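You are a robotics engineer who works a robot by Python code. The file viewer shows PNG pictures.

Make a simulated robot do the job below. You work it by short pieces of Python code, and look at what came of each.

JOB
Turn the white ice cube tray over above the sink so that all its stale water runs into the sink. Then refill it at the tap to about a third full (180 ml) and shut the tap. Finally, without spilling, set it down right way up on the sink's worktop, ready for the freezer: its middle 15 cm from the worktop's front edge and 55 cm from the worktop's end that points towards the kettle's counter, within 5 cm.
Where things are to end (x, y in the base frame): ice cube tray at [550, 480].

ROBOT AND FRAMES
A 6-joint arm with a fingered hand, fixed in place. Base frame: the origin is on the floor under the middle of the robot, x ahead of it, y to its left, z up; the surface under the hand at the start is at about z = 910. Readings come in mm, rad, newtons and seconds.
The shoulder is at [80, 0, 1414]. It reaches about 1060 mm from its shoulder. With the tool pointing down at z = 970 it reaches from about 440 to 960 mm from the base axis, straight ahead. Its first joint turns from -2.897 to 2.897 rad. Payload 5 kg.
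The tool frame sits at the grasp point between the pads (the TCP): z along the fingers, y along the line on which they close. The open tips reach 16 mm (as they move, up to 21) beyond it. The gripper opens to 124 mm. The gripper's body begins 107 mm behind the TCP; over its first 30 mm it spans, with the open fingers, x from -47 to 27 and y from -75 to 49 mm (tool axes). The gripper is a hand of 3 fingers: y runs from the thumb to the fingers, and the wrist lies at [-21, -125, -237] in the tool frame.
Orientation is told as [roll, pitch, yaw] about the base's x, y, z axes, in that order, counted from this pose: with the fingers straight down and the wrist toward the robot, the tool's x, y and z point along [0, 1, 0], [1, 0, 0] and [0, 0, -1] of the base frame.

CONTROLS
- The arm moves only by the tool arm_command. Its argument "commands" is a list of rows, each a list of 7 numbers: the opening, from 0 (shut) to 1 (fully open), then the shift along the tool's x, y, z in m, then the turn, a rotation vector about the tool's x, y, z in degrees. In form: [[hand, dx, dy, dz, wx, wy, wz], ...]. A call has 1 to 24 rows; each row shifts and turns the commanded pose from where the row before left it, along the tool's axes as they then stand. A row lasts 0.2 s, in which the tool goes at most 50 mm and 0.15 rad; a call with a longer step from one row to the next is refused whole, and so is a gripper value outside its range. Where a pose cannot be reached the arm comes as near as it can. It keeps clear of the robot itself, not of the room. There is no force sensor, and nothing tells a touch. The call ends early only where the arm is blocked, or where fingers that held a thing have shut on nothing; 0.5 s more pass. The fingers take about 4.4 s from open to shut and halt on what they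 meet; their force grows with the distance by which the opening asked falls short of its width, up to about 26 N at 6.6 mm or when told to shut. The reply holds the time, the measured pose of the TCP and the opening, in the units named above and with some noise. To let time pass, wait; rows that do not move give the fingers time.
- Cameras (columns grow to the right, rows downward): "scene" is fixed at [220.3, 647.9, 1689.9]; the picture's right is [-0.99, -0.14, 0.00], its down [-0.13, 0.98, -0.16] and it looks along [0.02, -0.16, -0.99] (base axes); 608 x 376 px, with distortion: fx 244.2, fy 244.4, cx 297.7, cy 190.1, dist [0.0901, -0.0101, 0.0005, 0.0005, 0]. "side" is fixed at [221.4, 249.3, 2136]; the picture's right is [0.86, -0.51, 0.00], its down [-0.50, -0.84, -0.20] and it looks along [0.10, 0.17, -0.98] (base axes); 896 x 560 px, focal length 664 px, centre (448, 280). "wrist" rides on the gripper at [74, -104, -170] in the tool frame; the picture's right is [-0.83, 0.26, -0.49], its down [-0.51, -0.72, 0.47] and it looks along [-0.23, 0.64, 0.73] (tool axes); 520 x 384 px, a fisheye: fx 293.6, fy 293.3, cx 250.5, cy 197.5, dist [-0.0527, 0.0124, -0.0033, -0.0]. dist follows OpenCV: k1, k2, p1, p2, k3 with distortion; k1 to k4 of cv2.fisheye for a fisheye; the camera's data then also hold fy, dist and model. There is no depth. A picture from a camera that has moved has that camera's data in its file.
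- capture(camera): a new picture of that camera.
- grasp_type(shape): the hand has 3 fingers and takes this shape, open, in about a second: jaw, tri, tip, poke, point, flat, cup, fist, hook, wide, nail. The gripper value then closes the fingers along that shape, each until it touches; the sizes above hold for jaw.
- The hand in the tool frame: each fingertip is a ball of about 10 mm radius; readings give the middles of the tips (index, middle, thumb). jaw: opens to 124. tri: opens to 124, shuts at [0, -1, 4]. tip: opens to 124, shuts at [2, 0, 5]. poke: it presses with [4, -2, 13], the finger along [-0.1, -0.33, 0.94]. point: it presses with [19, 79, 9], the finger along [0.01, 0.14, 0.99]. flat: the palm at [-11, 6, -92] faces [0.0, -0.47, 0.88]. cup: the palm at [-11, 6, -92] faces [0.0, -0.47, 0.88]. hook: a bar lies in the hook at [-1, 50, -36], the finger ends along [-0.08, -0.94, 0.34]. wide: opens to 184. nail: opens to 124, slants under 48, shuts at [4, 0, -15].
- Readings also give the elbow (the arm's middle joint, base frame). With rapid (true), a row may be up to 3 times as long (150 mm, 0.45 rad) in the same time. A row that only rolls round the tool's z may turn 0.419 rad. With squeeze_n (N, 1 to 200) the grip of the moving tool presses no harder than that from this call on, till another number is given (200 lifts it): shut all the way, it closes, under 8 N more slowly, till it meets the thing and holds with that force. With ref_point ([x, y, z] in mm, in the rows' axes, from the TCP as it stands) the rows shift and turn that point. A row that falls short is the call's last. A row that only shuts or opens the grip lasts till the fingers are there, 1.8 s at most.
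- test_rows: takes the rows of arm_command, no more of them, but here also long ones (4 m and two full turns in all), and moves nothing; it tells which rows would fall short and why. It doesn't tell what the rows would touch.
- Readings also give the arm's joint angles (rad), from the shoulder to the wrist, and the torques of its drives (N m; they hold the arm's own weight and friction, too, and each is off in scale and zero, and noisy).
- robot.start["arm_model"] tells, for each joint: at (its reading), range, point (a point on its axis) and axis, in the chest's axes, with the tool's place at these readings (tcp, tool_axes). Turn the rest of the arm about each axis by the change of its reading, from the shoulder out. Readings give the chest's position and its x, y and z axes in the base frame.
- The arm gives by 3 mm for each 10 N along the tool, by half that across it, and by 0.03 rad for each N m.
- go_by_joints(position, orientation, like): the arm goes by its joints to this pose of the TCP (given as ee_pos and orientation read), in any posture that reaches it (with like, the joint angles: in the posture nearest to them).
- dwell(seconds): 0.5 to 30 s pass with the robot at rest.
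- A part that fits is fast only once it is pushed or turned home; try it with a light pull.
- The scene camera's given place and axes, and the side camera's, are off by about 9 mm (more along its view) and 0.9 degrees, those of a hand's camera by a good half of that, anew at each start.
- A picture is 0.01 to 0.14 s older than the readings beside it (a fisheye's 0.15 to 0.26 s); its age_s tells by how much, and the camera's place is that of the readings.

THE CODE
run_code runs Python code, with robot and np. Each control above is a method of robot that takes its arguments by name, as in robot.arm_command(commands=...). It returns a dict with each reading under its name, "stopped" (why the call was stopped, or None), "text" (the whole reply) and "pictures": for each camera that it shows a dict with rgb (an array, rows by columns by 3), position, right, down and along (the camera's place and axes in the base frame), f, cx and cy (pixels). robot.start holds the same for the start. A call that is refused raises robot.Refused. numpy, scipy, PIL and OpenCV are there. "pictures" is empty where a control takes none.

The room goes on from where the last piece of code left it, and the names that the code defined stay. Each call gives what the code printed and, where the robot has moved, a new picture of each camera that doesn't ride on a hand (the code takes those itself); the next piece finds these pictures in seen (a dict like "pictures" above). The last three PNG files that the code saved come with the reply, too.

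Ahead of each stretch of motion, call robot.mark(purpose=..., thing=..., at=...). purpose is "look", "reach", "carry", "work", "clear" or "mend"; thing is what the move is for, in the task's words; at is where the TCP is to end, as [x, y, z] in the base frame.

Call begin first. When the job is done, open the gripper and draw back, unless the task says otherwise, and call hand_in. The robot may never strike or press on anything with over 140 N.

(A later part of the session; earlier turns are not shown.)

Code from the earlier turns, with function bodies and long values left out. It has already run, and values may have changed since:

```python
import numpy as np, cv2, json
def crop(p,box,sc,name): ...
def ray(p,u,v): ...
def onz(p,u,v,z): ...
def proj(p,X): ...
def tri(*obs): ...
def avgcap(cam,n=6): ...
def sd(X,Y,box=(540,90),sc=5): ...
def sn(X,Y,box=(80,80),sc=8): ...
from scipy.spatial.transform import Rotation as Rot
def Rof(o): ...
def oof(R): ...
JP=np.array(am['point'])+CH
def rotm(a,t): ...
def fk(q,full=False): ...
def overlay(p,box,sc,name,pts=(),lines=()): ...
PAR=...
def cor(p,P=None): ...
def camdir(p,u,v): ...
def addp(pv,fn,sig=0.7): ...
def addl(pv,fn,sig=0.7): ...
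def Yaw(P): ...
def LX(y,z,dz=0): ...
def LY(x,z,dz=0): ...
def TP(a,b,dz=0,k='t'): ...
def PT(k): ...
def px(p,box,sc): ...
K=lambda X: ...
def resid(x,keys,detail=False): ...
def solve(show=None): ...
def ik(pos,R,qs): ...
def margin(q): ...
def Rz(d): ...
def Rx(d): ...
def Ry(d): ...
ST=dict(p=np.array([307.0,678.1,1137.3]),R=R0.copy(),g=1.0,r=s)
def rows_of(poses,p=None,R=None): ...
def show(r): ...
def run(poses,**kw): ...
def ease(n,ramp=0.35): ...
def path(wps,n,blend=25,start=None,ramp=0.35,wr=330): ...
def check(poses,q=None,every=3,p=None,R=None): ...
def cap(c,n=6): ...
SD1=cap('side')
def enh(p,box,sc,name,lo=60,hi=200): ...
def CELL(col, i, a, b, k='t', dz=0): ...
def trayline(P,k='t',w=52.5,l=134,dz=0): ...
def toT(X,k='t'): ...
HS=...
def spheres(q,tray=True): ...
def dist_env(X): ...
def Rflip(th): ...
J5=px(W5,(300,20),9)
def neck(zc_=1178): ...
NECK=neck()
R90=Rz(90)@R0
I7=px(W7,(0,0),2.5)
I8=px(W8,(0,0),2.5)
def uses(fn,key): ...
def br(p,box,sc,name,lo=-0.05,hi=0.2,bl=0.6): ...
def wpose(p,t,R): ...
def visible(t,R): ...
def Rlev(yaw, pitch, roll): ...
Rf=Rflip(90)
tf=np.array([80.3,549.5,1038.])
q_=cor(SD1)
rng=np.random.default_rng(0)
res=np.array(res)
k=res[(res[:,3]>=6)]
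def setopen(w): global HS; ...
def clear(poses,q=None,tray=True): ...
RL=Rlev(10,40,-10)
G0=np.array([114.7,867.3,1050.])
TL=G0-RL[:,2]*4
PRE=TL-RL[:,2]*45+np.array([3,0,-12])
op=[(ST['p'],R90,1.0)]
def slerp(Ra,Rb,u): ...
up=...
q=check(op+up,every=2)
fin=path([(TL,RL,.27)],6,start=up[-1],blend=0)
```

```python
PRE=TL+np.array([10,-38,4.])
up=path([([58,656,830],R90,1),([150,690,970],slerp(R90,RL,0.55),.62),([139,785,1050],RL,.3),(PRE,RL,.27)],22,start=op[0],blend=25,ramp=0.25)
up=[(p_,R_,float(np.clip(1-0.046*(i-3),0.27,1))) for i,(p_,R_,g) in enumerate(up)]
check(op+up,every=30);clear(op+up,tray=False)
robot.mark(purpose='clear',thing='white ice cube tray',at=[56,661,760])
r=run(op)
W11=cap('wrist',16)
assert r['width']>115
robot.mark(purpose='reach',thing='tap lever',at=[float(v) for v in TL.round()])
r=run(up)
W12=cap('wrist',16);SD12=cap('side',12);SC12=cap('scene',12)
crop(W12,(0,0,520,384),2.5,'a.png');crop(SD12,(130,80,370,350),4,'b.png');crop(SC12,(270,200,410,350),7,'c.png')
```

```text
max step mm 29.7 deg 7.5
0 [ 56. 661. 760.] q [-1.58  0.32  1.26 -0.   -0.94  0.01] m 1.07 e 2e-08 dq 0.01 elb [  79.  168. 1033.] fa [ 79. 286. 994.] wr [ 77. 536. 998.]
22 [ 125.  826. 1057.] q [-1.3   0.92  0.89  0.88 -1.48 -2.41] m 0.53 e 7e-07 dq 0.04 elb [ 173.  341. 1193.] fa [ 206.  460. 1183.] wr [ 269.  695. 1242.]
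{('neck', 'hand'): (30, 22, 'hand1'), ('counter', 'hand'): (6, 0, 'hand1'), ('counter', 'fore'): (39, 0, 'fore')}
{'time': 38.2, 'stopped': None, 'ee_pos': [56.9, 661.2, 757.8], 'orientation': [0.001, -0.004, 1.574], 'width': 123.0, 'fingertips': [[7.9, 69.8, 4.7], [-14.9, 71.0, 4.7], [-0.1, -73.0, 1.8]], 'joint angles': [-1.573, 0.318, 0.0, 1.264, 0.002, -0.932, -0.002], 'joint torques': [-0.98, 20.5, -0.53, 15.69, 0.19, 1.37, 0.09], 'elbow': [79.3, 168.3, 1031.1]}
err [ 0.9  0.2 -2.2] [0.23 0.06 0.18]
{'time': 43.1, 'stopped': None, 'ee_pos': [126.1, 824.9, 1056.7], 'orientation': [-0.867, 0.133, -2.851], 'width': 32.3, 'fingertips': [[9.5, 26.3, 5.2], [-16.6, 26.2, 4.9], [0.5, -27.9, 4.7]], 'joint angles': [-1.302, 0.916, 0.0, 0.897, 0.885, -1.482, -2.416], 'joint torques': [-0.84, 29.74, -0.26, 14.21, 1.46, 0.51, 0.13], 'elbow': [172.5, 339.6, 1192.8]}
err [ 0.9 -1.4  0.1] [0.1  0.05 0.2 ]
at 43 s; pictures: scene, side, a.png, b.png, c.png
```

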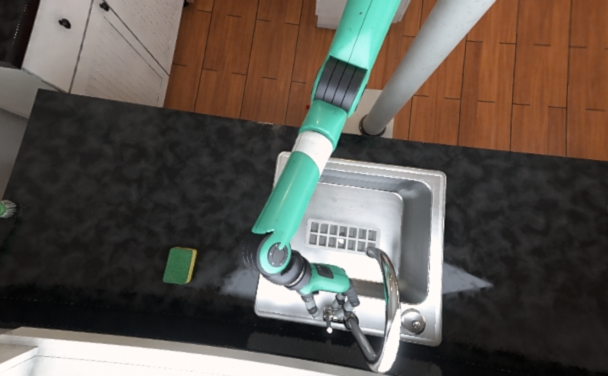

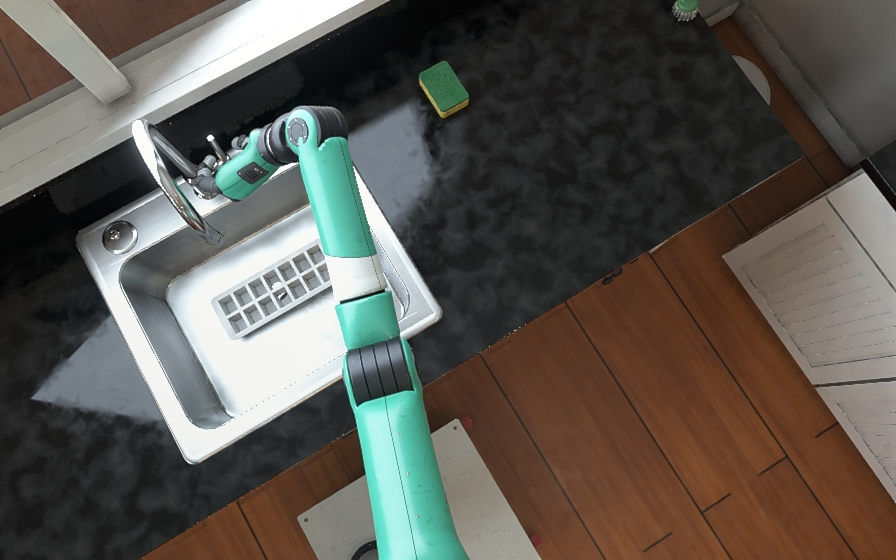

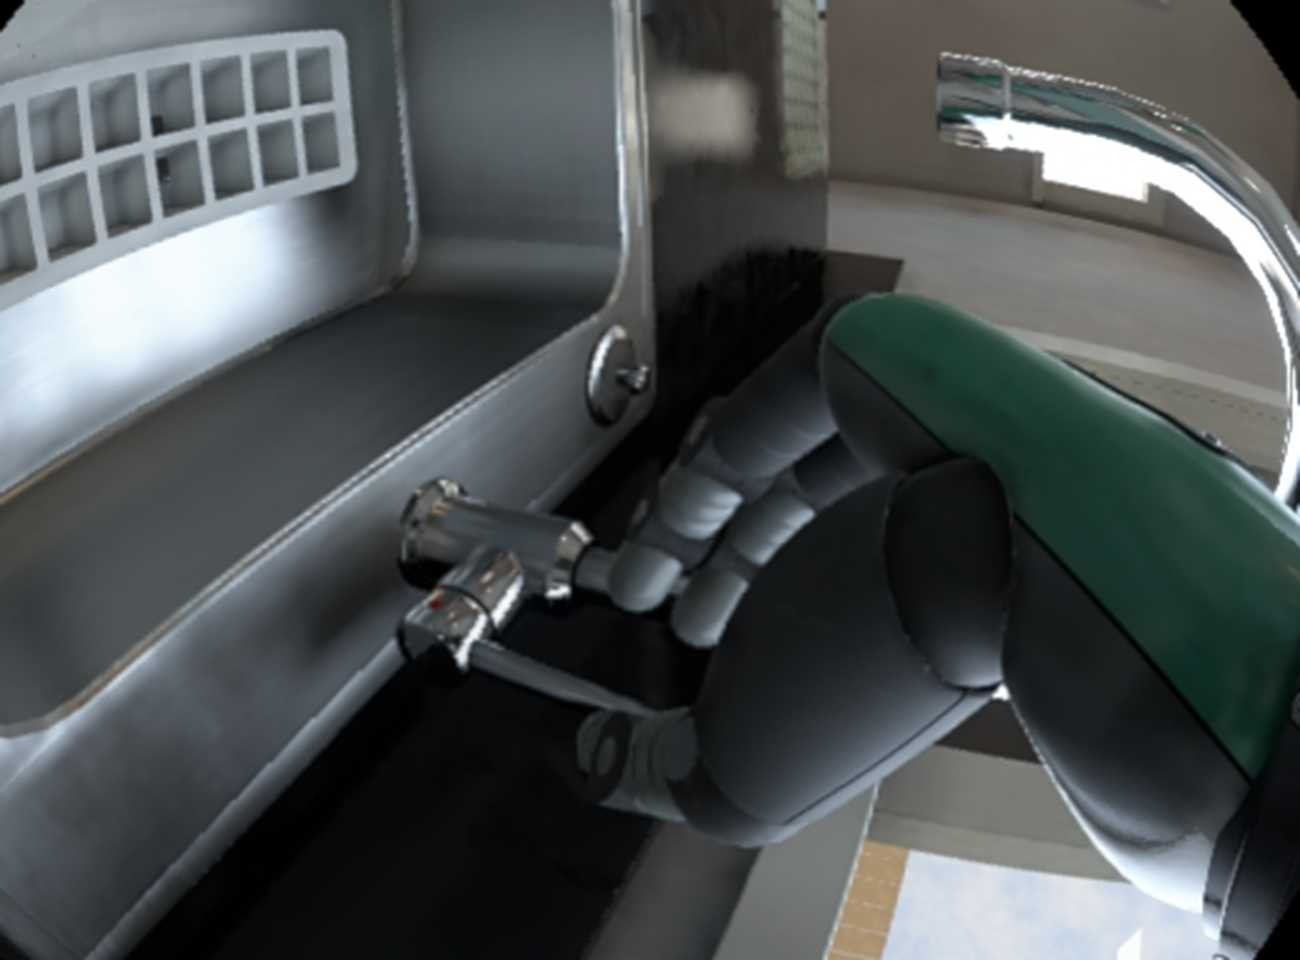

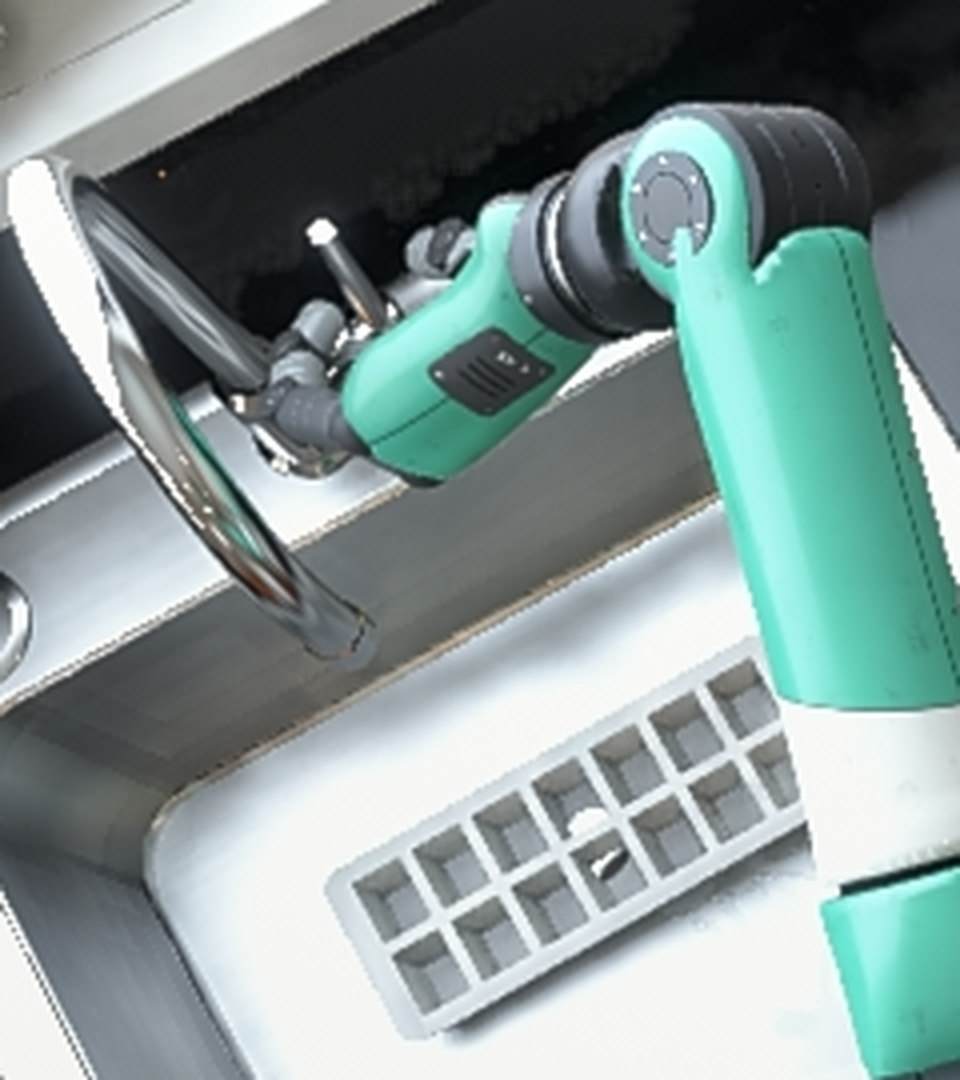

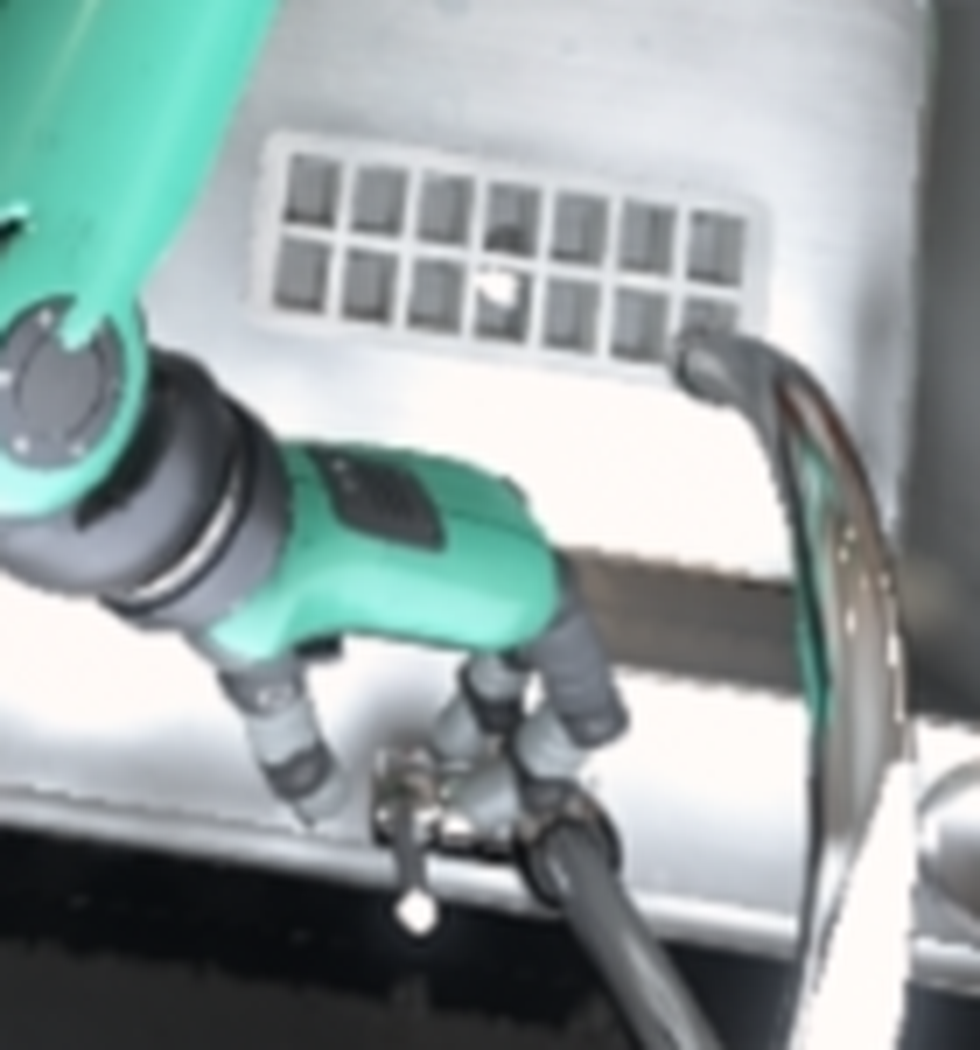

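```python
I12=px(W12,(0,0),2.5);A12=px(SD12,(130,80),4);B12=px(SC12,(270,200),7)
ROD=lambda P:(PT('h')(P),(PT('l')(P)-PT('h')(P))/np.linalg.norm(PT('l')(P)-PT('h')(P)))
addp(I12(437,604),PT('r'));addp(I12(940,97),PT('e'),1.5)
addl(I12(485,656),ROD,1);addl(I12(600,700),ROD,1)
addl(I7(985,187),ROD,1);addl(I8(1118,96),ROD,1.5);addl(J5(555,490),ROD,1)
r12=ST['r'];tips=[np.array(r12['ee_pos'])+Rof(r12['orientation'])@np.array(f) for f in r12['fingertips']]
solve(['lx','ly','lz','hx','hy','hz','rx','ry','rz','ex','ey','ez'])
P=PAR;rod=[PT('h')(P),PT('l')(P)];stream=[PT('e')(P),PT('e')(P)*[1,1,0]+[0,0,773]]
overlay(cor(W12),(0,0,400,340),3,'a.png',pts=tips+[stream[1]],lines=[rod,stream,trayline(P,'v')])
overlay(cor(SD12),(170,115,270,205),10,'b.png',pts=tips,lines=[rod,NECK])
overlay(cor(SC12),(290,270,380,345),11,'c.png',pts=tips,lines=[rod,NECK])
```

```text
lx=115.9±0.9, ly=869.5±1.3, lz=1068.2±1.1, hx=109.2±0.9, hy=867.4±1.6, hz=963.9±1.7, ex=52.2±1.0, ey=676.6±1.0, ez=1118.1±0.7, rx=108.4±0.6, ry=851.2±0.8, rz=963.6±0.6
big [(45, ('wrist', 'l', 3.1)), (64, ('wrist', 'l', 1.6)), (65, ('wrist', 'l', 5.8)), (89, ('side', 'p', 2.6)), (90, ('side', 'p', 1.8)), (91, ('wrist', 'p', 3.0)), (92, ('wrist', 'p', 4.1)), (93, ('wrist', 'p', 3.0)), (147, ('wrist', 'p', 1.6)), (149, ('wrist', 'p', 2.1)), (152, ('wrist', 'p', 4.4)), (157, ('wrist', 'l', 1.7)), (159, ('wrist', 'l', 2.1)), (169, ('wrist', 'l', 2.1)), (173, ('wrist', 'l', 1.5)), (179, ('wrist', 'l', 4.5)), (183, ('scene', 'l', 1.8)), (186, ('wrist', 'p', 3.7)), (187, ('wrist', 'p', 4.9)), (188, ('wrist', 'p', 3.4)), (189, ('wrist', 'l', 5.6)), (190, ('wrist', 'l', 8.9)), (192, ('wrist', 'l', 1.7)), (195, ('wrist', 'l', 1.7)), (196, ('wrist', 'l', 4.7)), (198, ('wrist', 'l', 2.9)), (199, ('wrist', 'l', 1.5)), (227, ('wrist',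 'p', 1.4)), (230, ('wrist', 'l', 1.6)), (231, ('wrist', 'l', 1.7))] 65.45540816794397
at 43 s; pictures: a.png, b.png, c.png
```

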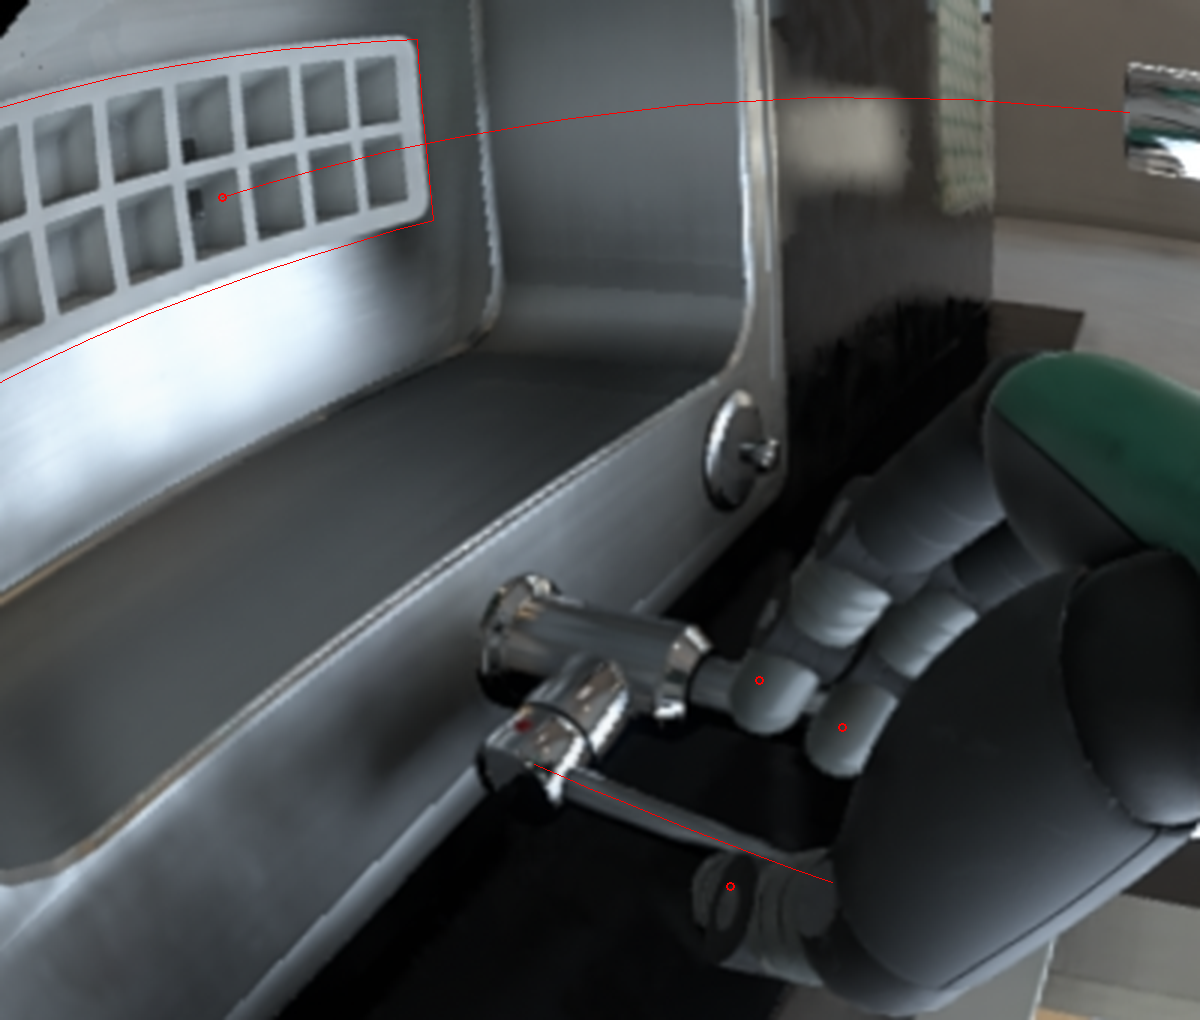

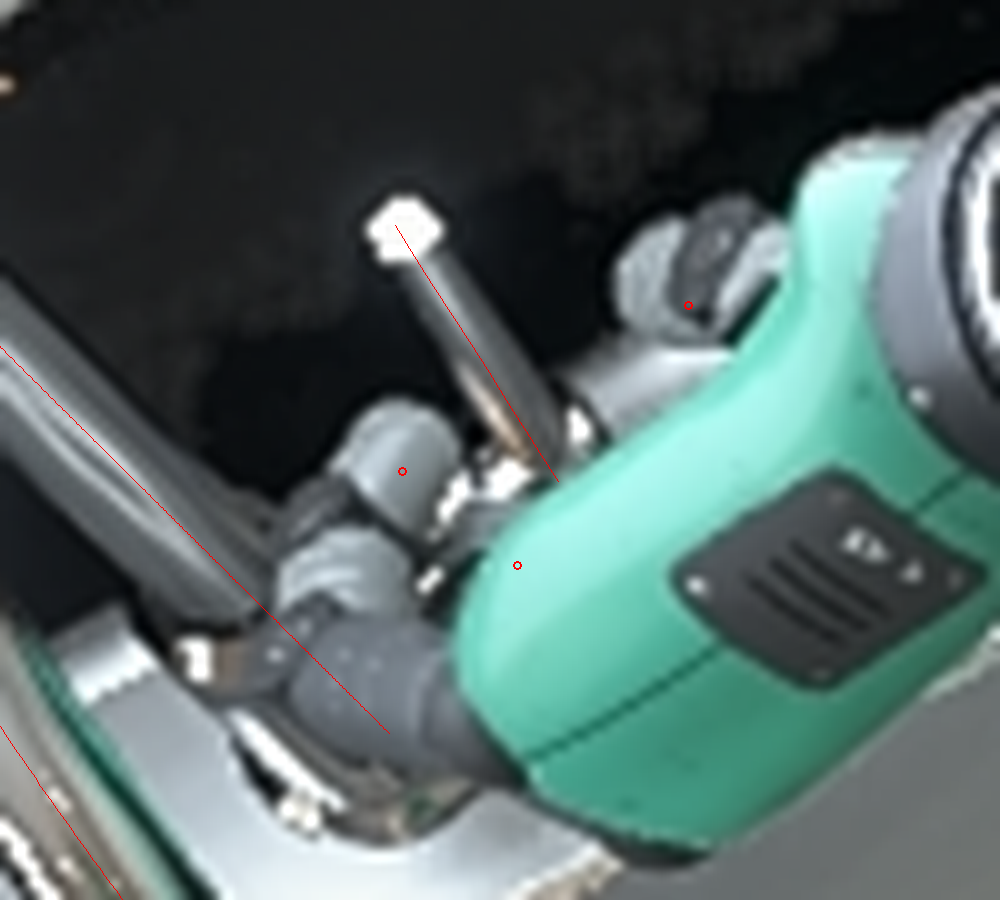

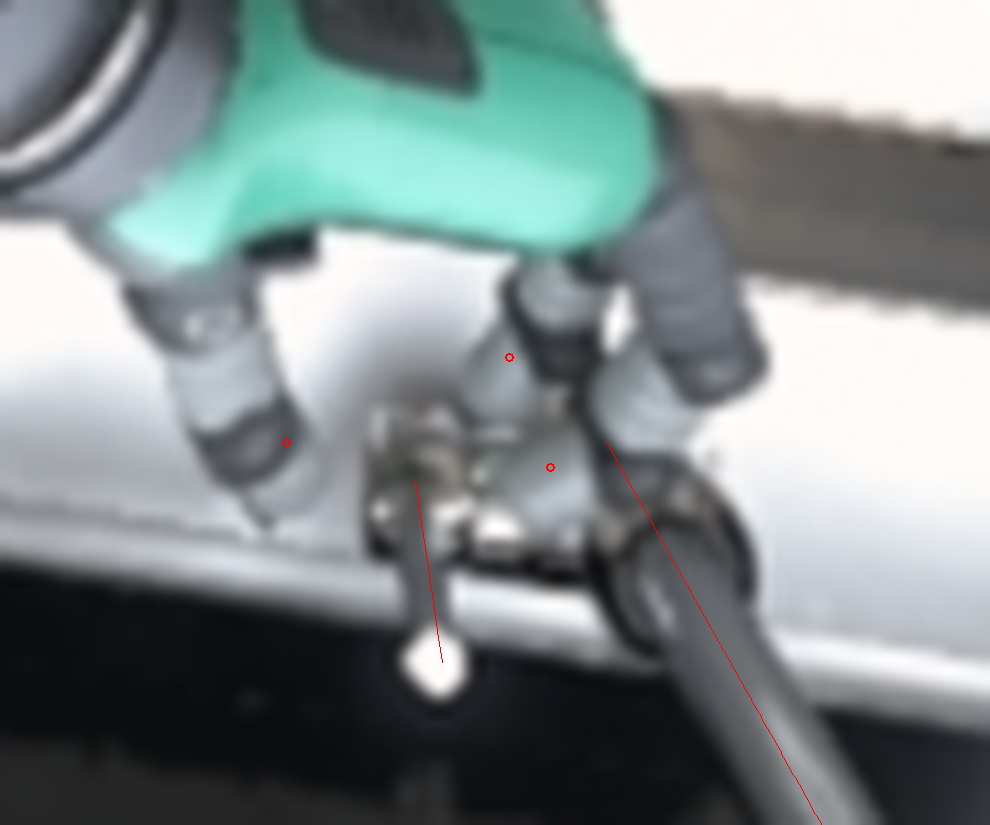

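```python
G0=np.array([114.7,867.0,1048.]);TL=G0-RL[:,2]*4.5
fin=path([(TL,RL,.19)],6,blend=0)
fin=[(p_,R_,max(.19,.27-.04*(i+1))) for i,(p_,R_,g) in enumerate(fin)]
r=run(fin)
def views(tag=None,n=10):
    w_,sd_,sc_=cap('wrist',n),cap('side',n),cap('scene',n)
    crop(w_,(0,0,400,340),3,'a.png');crop(sd_,(170,105,270,195),9,'b.png');crop(sc_,(290,280,380,355),10,'c.png')
    return w_,sd_,sc_
W13,SD13,SC13=views()
```

```text
{'time': 44.5, 'stopped': None, 'ee_pos': [114.3, 864.1, 1050.8], 'orientation': [-0.867, 0.133, -2.851], 'width': 24.2, 'fingertips': [[8.1, 20.9, 4.6], [-15.0, 20.9, 3.8], [-0.1, -23.7, 3.0]], 'joint angles': [-1.33, 1.077, 0.0, 0.557, 0.901, -1.349, -2.538], 'joint torques': [-0.31, 31.86, -0.27, 14.49, 1.46, 0.12, 0.09], 'elbow': [174.0, 373.4, 1251.7]}
err [-1.   0.5 -0.1] [0.1  0.05 0.2 ]
at 45 s; pictures: scene, side, a.png, b.png, c.png
```

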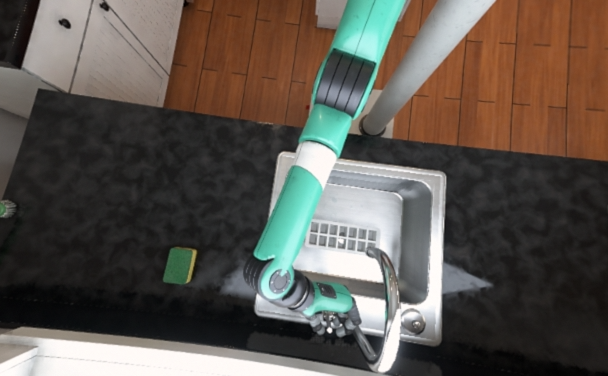

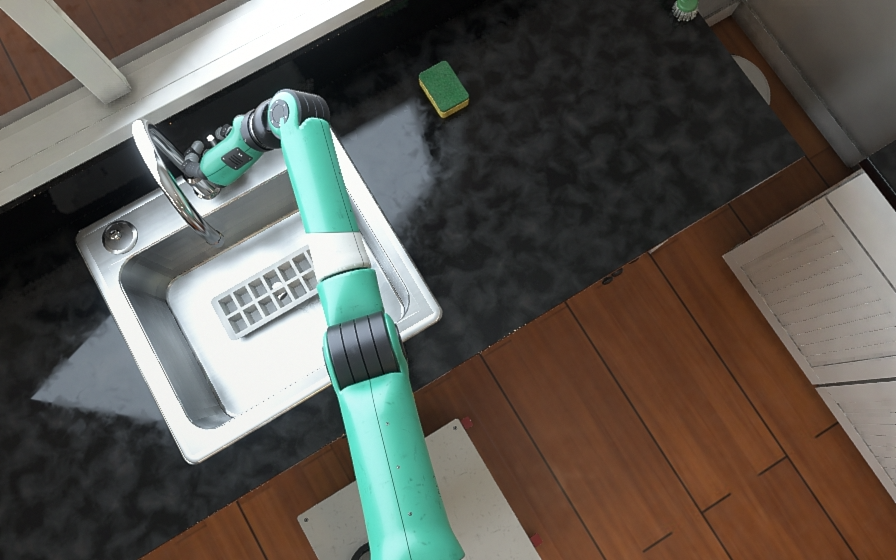

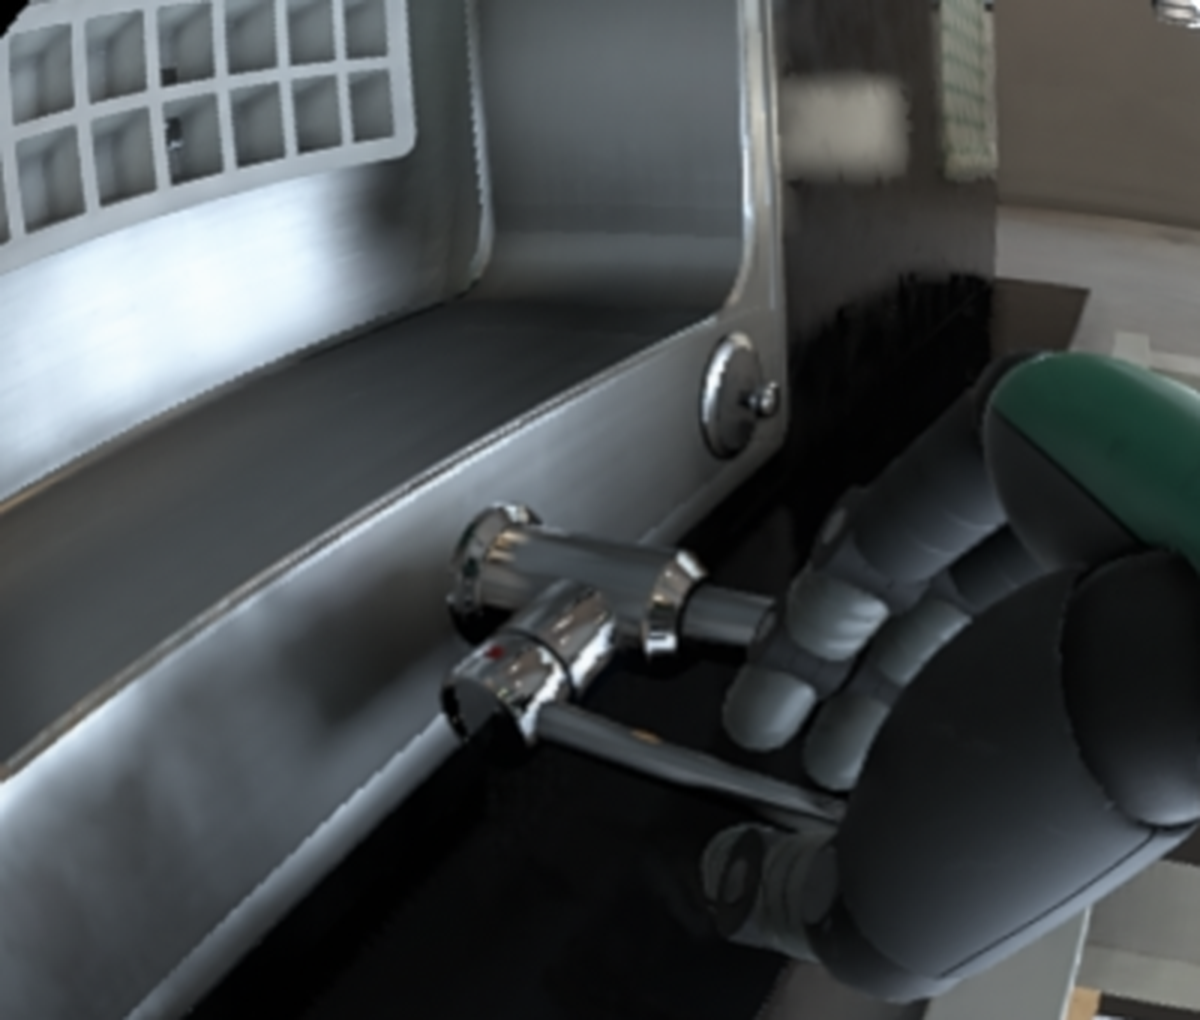

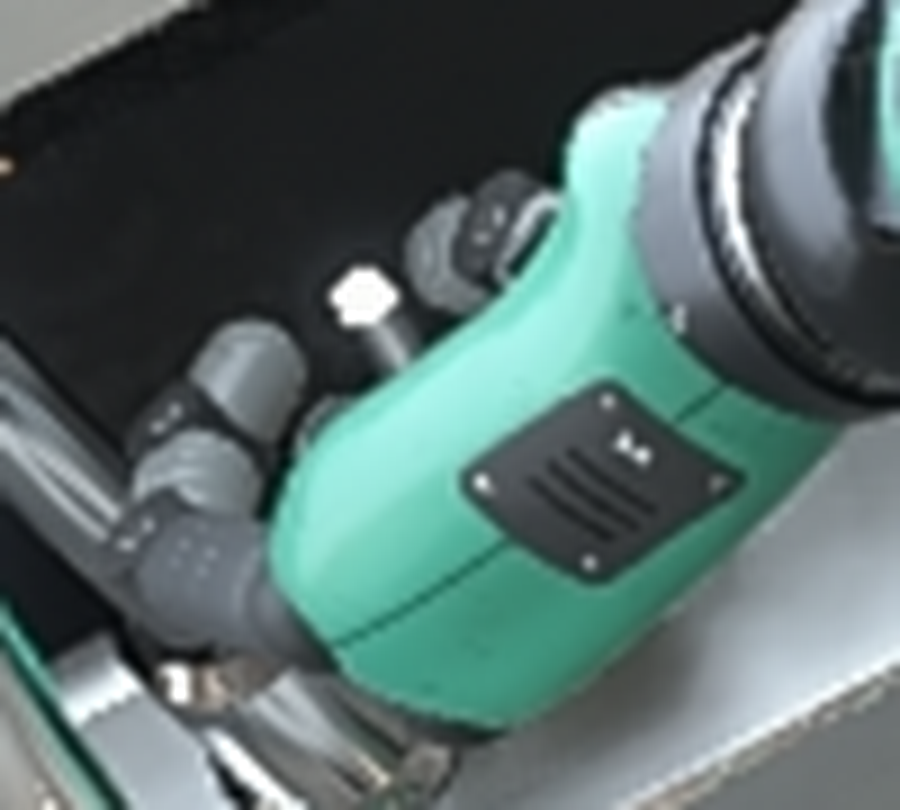

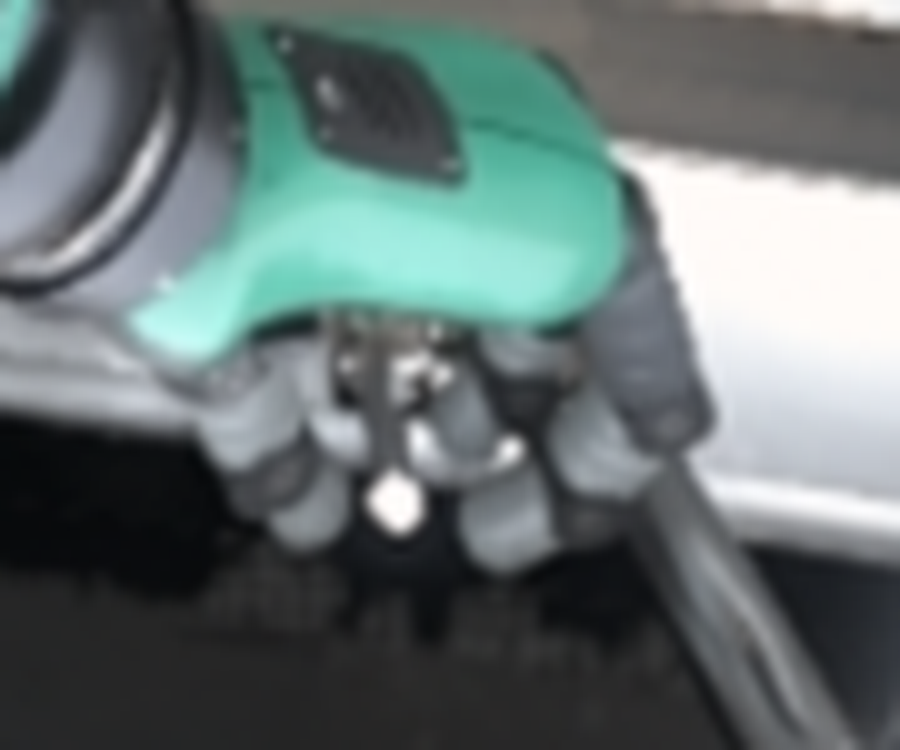

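```python
def top(p,c=(210.3,137.9),rad=7,thr=200):
    g=np.asarray(p['rgb'],float).min(2);u0,v0=int(c[0]),int(c[1]);w_=np.clip(g[v0-rad:v0+rad+1,u0-rad:u0+rad+1]-thr,0,None)
    vv,uu=np.mgrid[v0-rad:v0+rad+1,u0-rad:u0+rad+1];u,v=(w_*uu).sum()/w_.sum()+.5,(w_*vv).sum()/w_.sum()+.5
    return onz(cor(p),u,v,1068).round(1)
print(top(SD12),top(SD13),top(SC12,(329.5,330.2),4),top(SC13,(329.5,330.2),4))
TL=TL+[0,-1.5,0]
r=run([(TL,RL,.15),(TL,RL,0),(TL,RL,0)],squeeze_n=8)
W14,SD14,SC14=views(n=20)
print(top(SD14),top(SC14,(329.5,330.2),4))
```

```text
[ 116.7  867.8 1068. ] [ 116.7  867.8 1068. ] [ 116.9  869.8 1068. ] [ 116.9  869.8 1068. ]
{'time': 46.8, 'stopped': None, 'ee_pos': [116.3, 862.0, 1050.9], 'orientation': [-0.867, 0.133, -2.851], 'width': 7.5, 'fingertips': [[8.1, 14.7, 5.1], [-16.4, 9.3, 4.3], [0.3, -15.5, 2.5]], 'joint angles': [-1.328, 1.065, 0.0, 0.583, 0.897, -1.358, -2.529], 'joint torques': [-0.56, 32.25, -0.36, 14.52, 1.55, 0.16, 0.09], 'elbow': [173.5, 372.6, 1246.4]}
err [ 1.  -0.1  0. ] [0.1  0.05 0.2 ]
[ 116.7  867.8 1068. ] [ 116.8  869.7 1068. ]
at 47 s; pictures: scene, side, a.png, b.png, c.png
```

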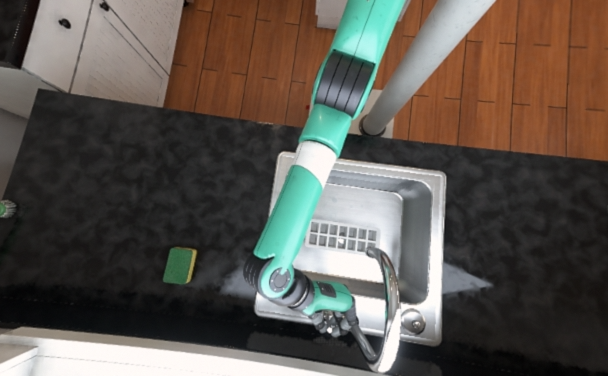

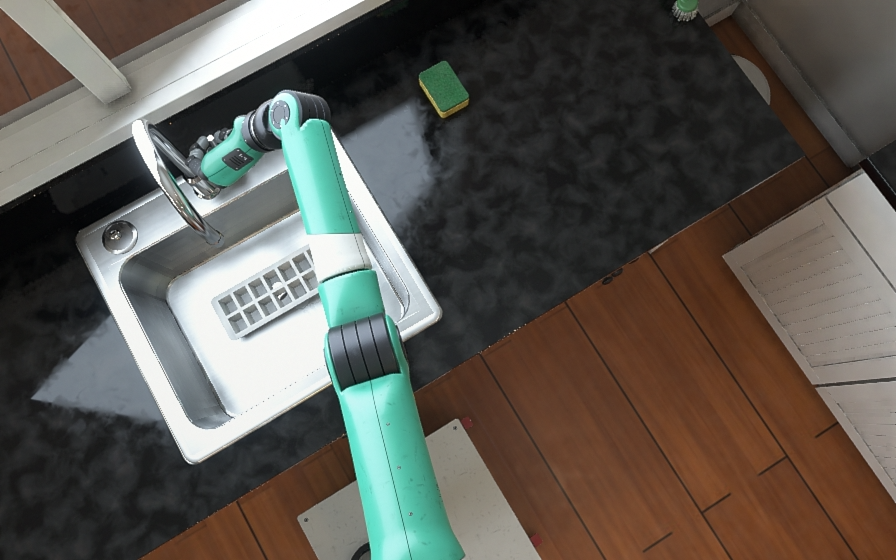

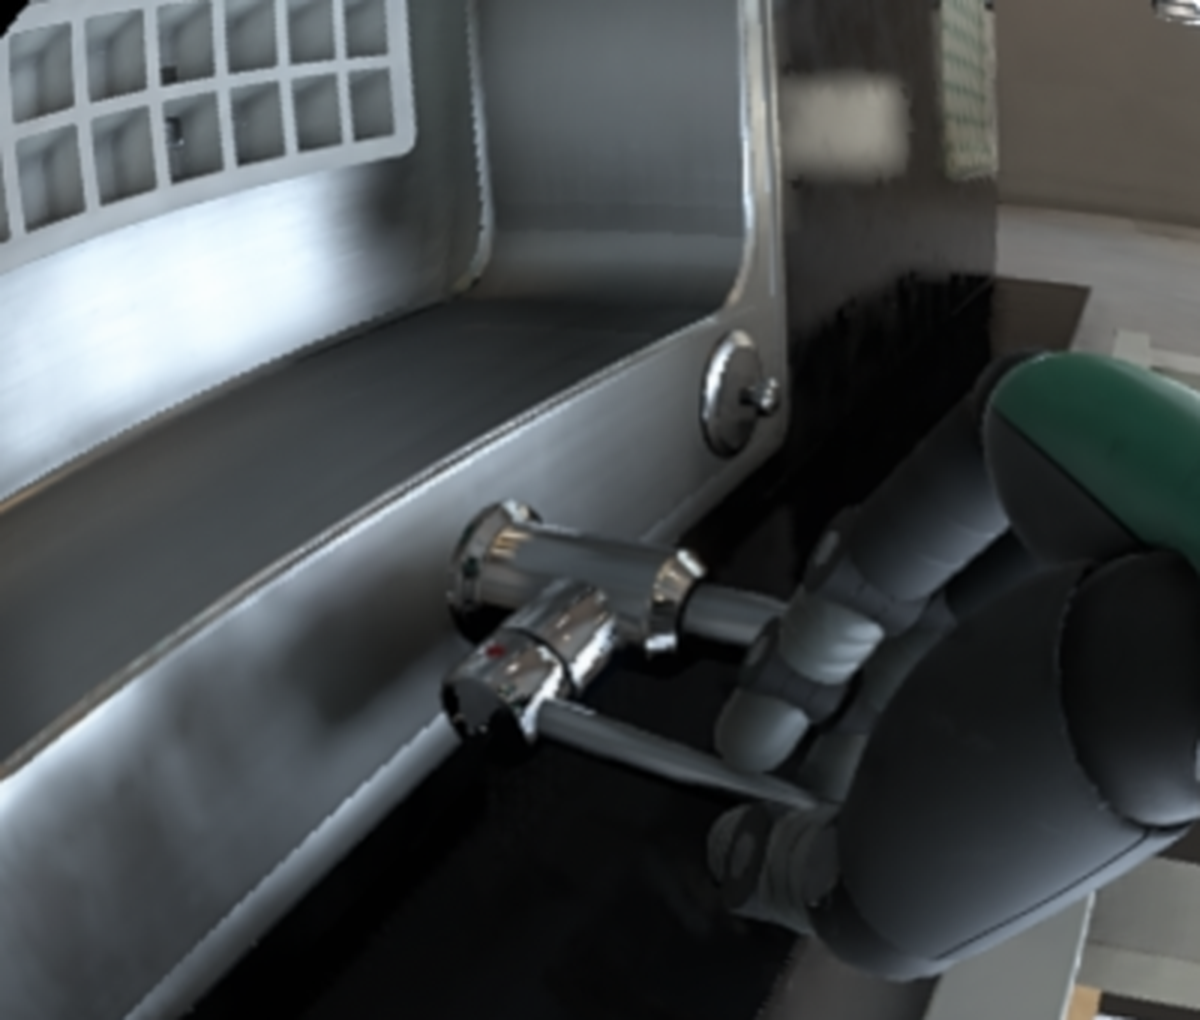

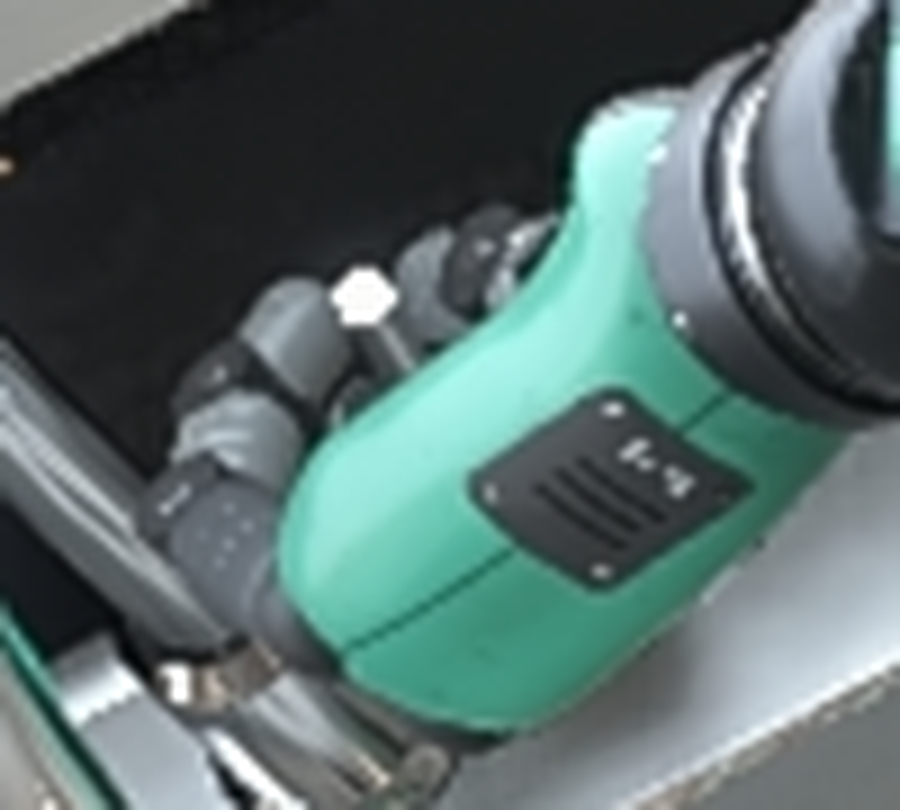

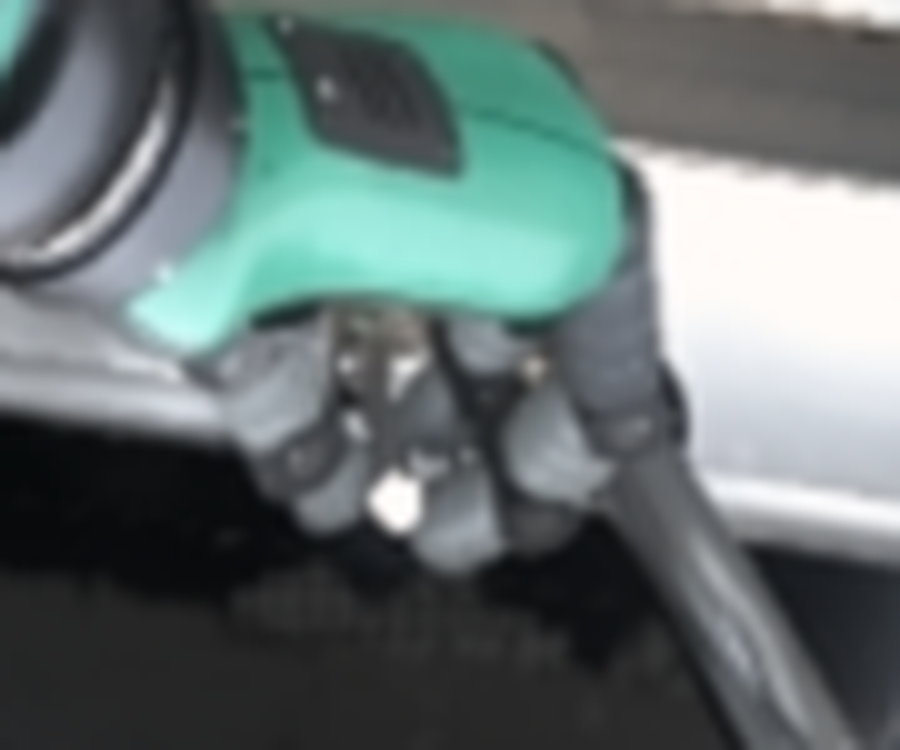

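```python
enh(W11,(60,115,260,305),6.5,'a.png',80,190)
g=cv2.GaussianBlur(np.asarray(W11['rgb'],np.float32).mean(2),(0,0),0.6);gm=np.hypot(cv2.Sobel(g,cv2.CV_32F,1,0),cv2.Sobel(g,cv2.CV_32F,0,1))
crop({'rgb':np.dstack([np.clip(gm*6,0,255).astype(np.uint8)]*3)},(60,115,260,305),6.5,'b.png')
```

```text
at 47 s; pictures: a.png, b.png
```

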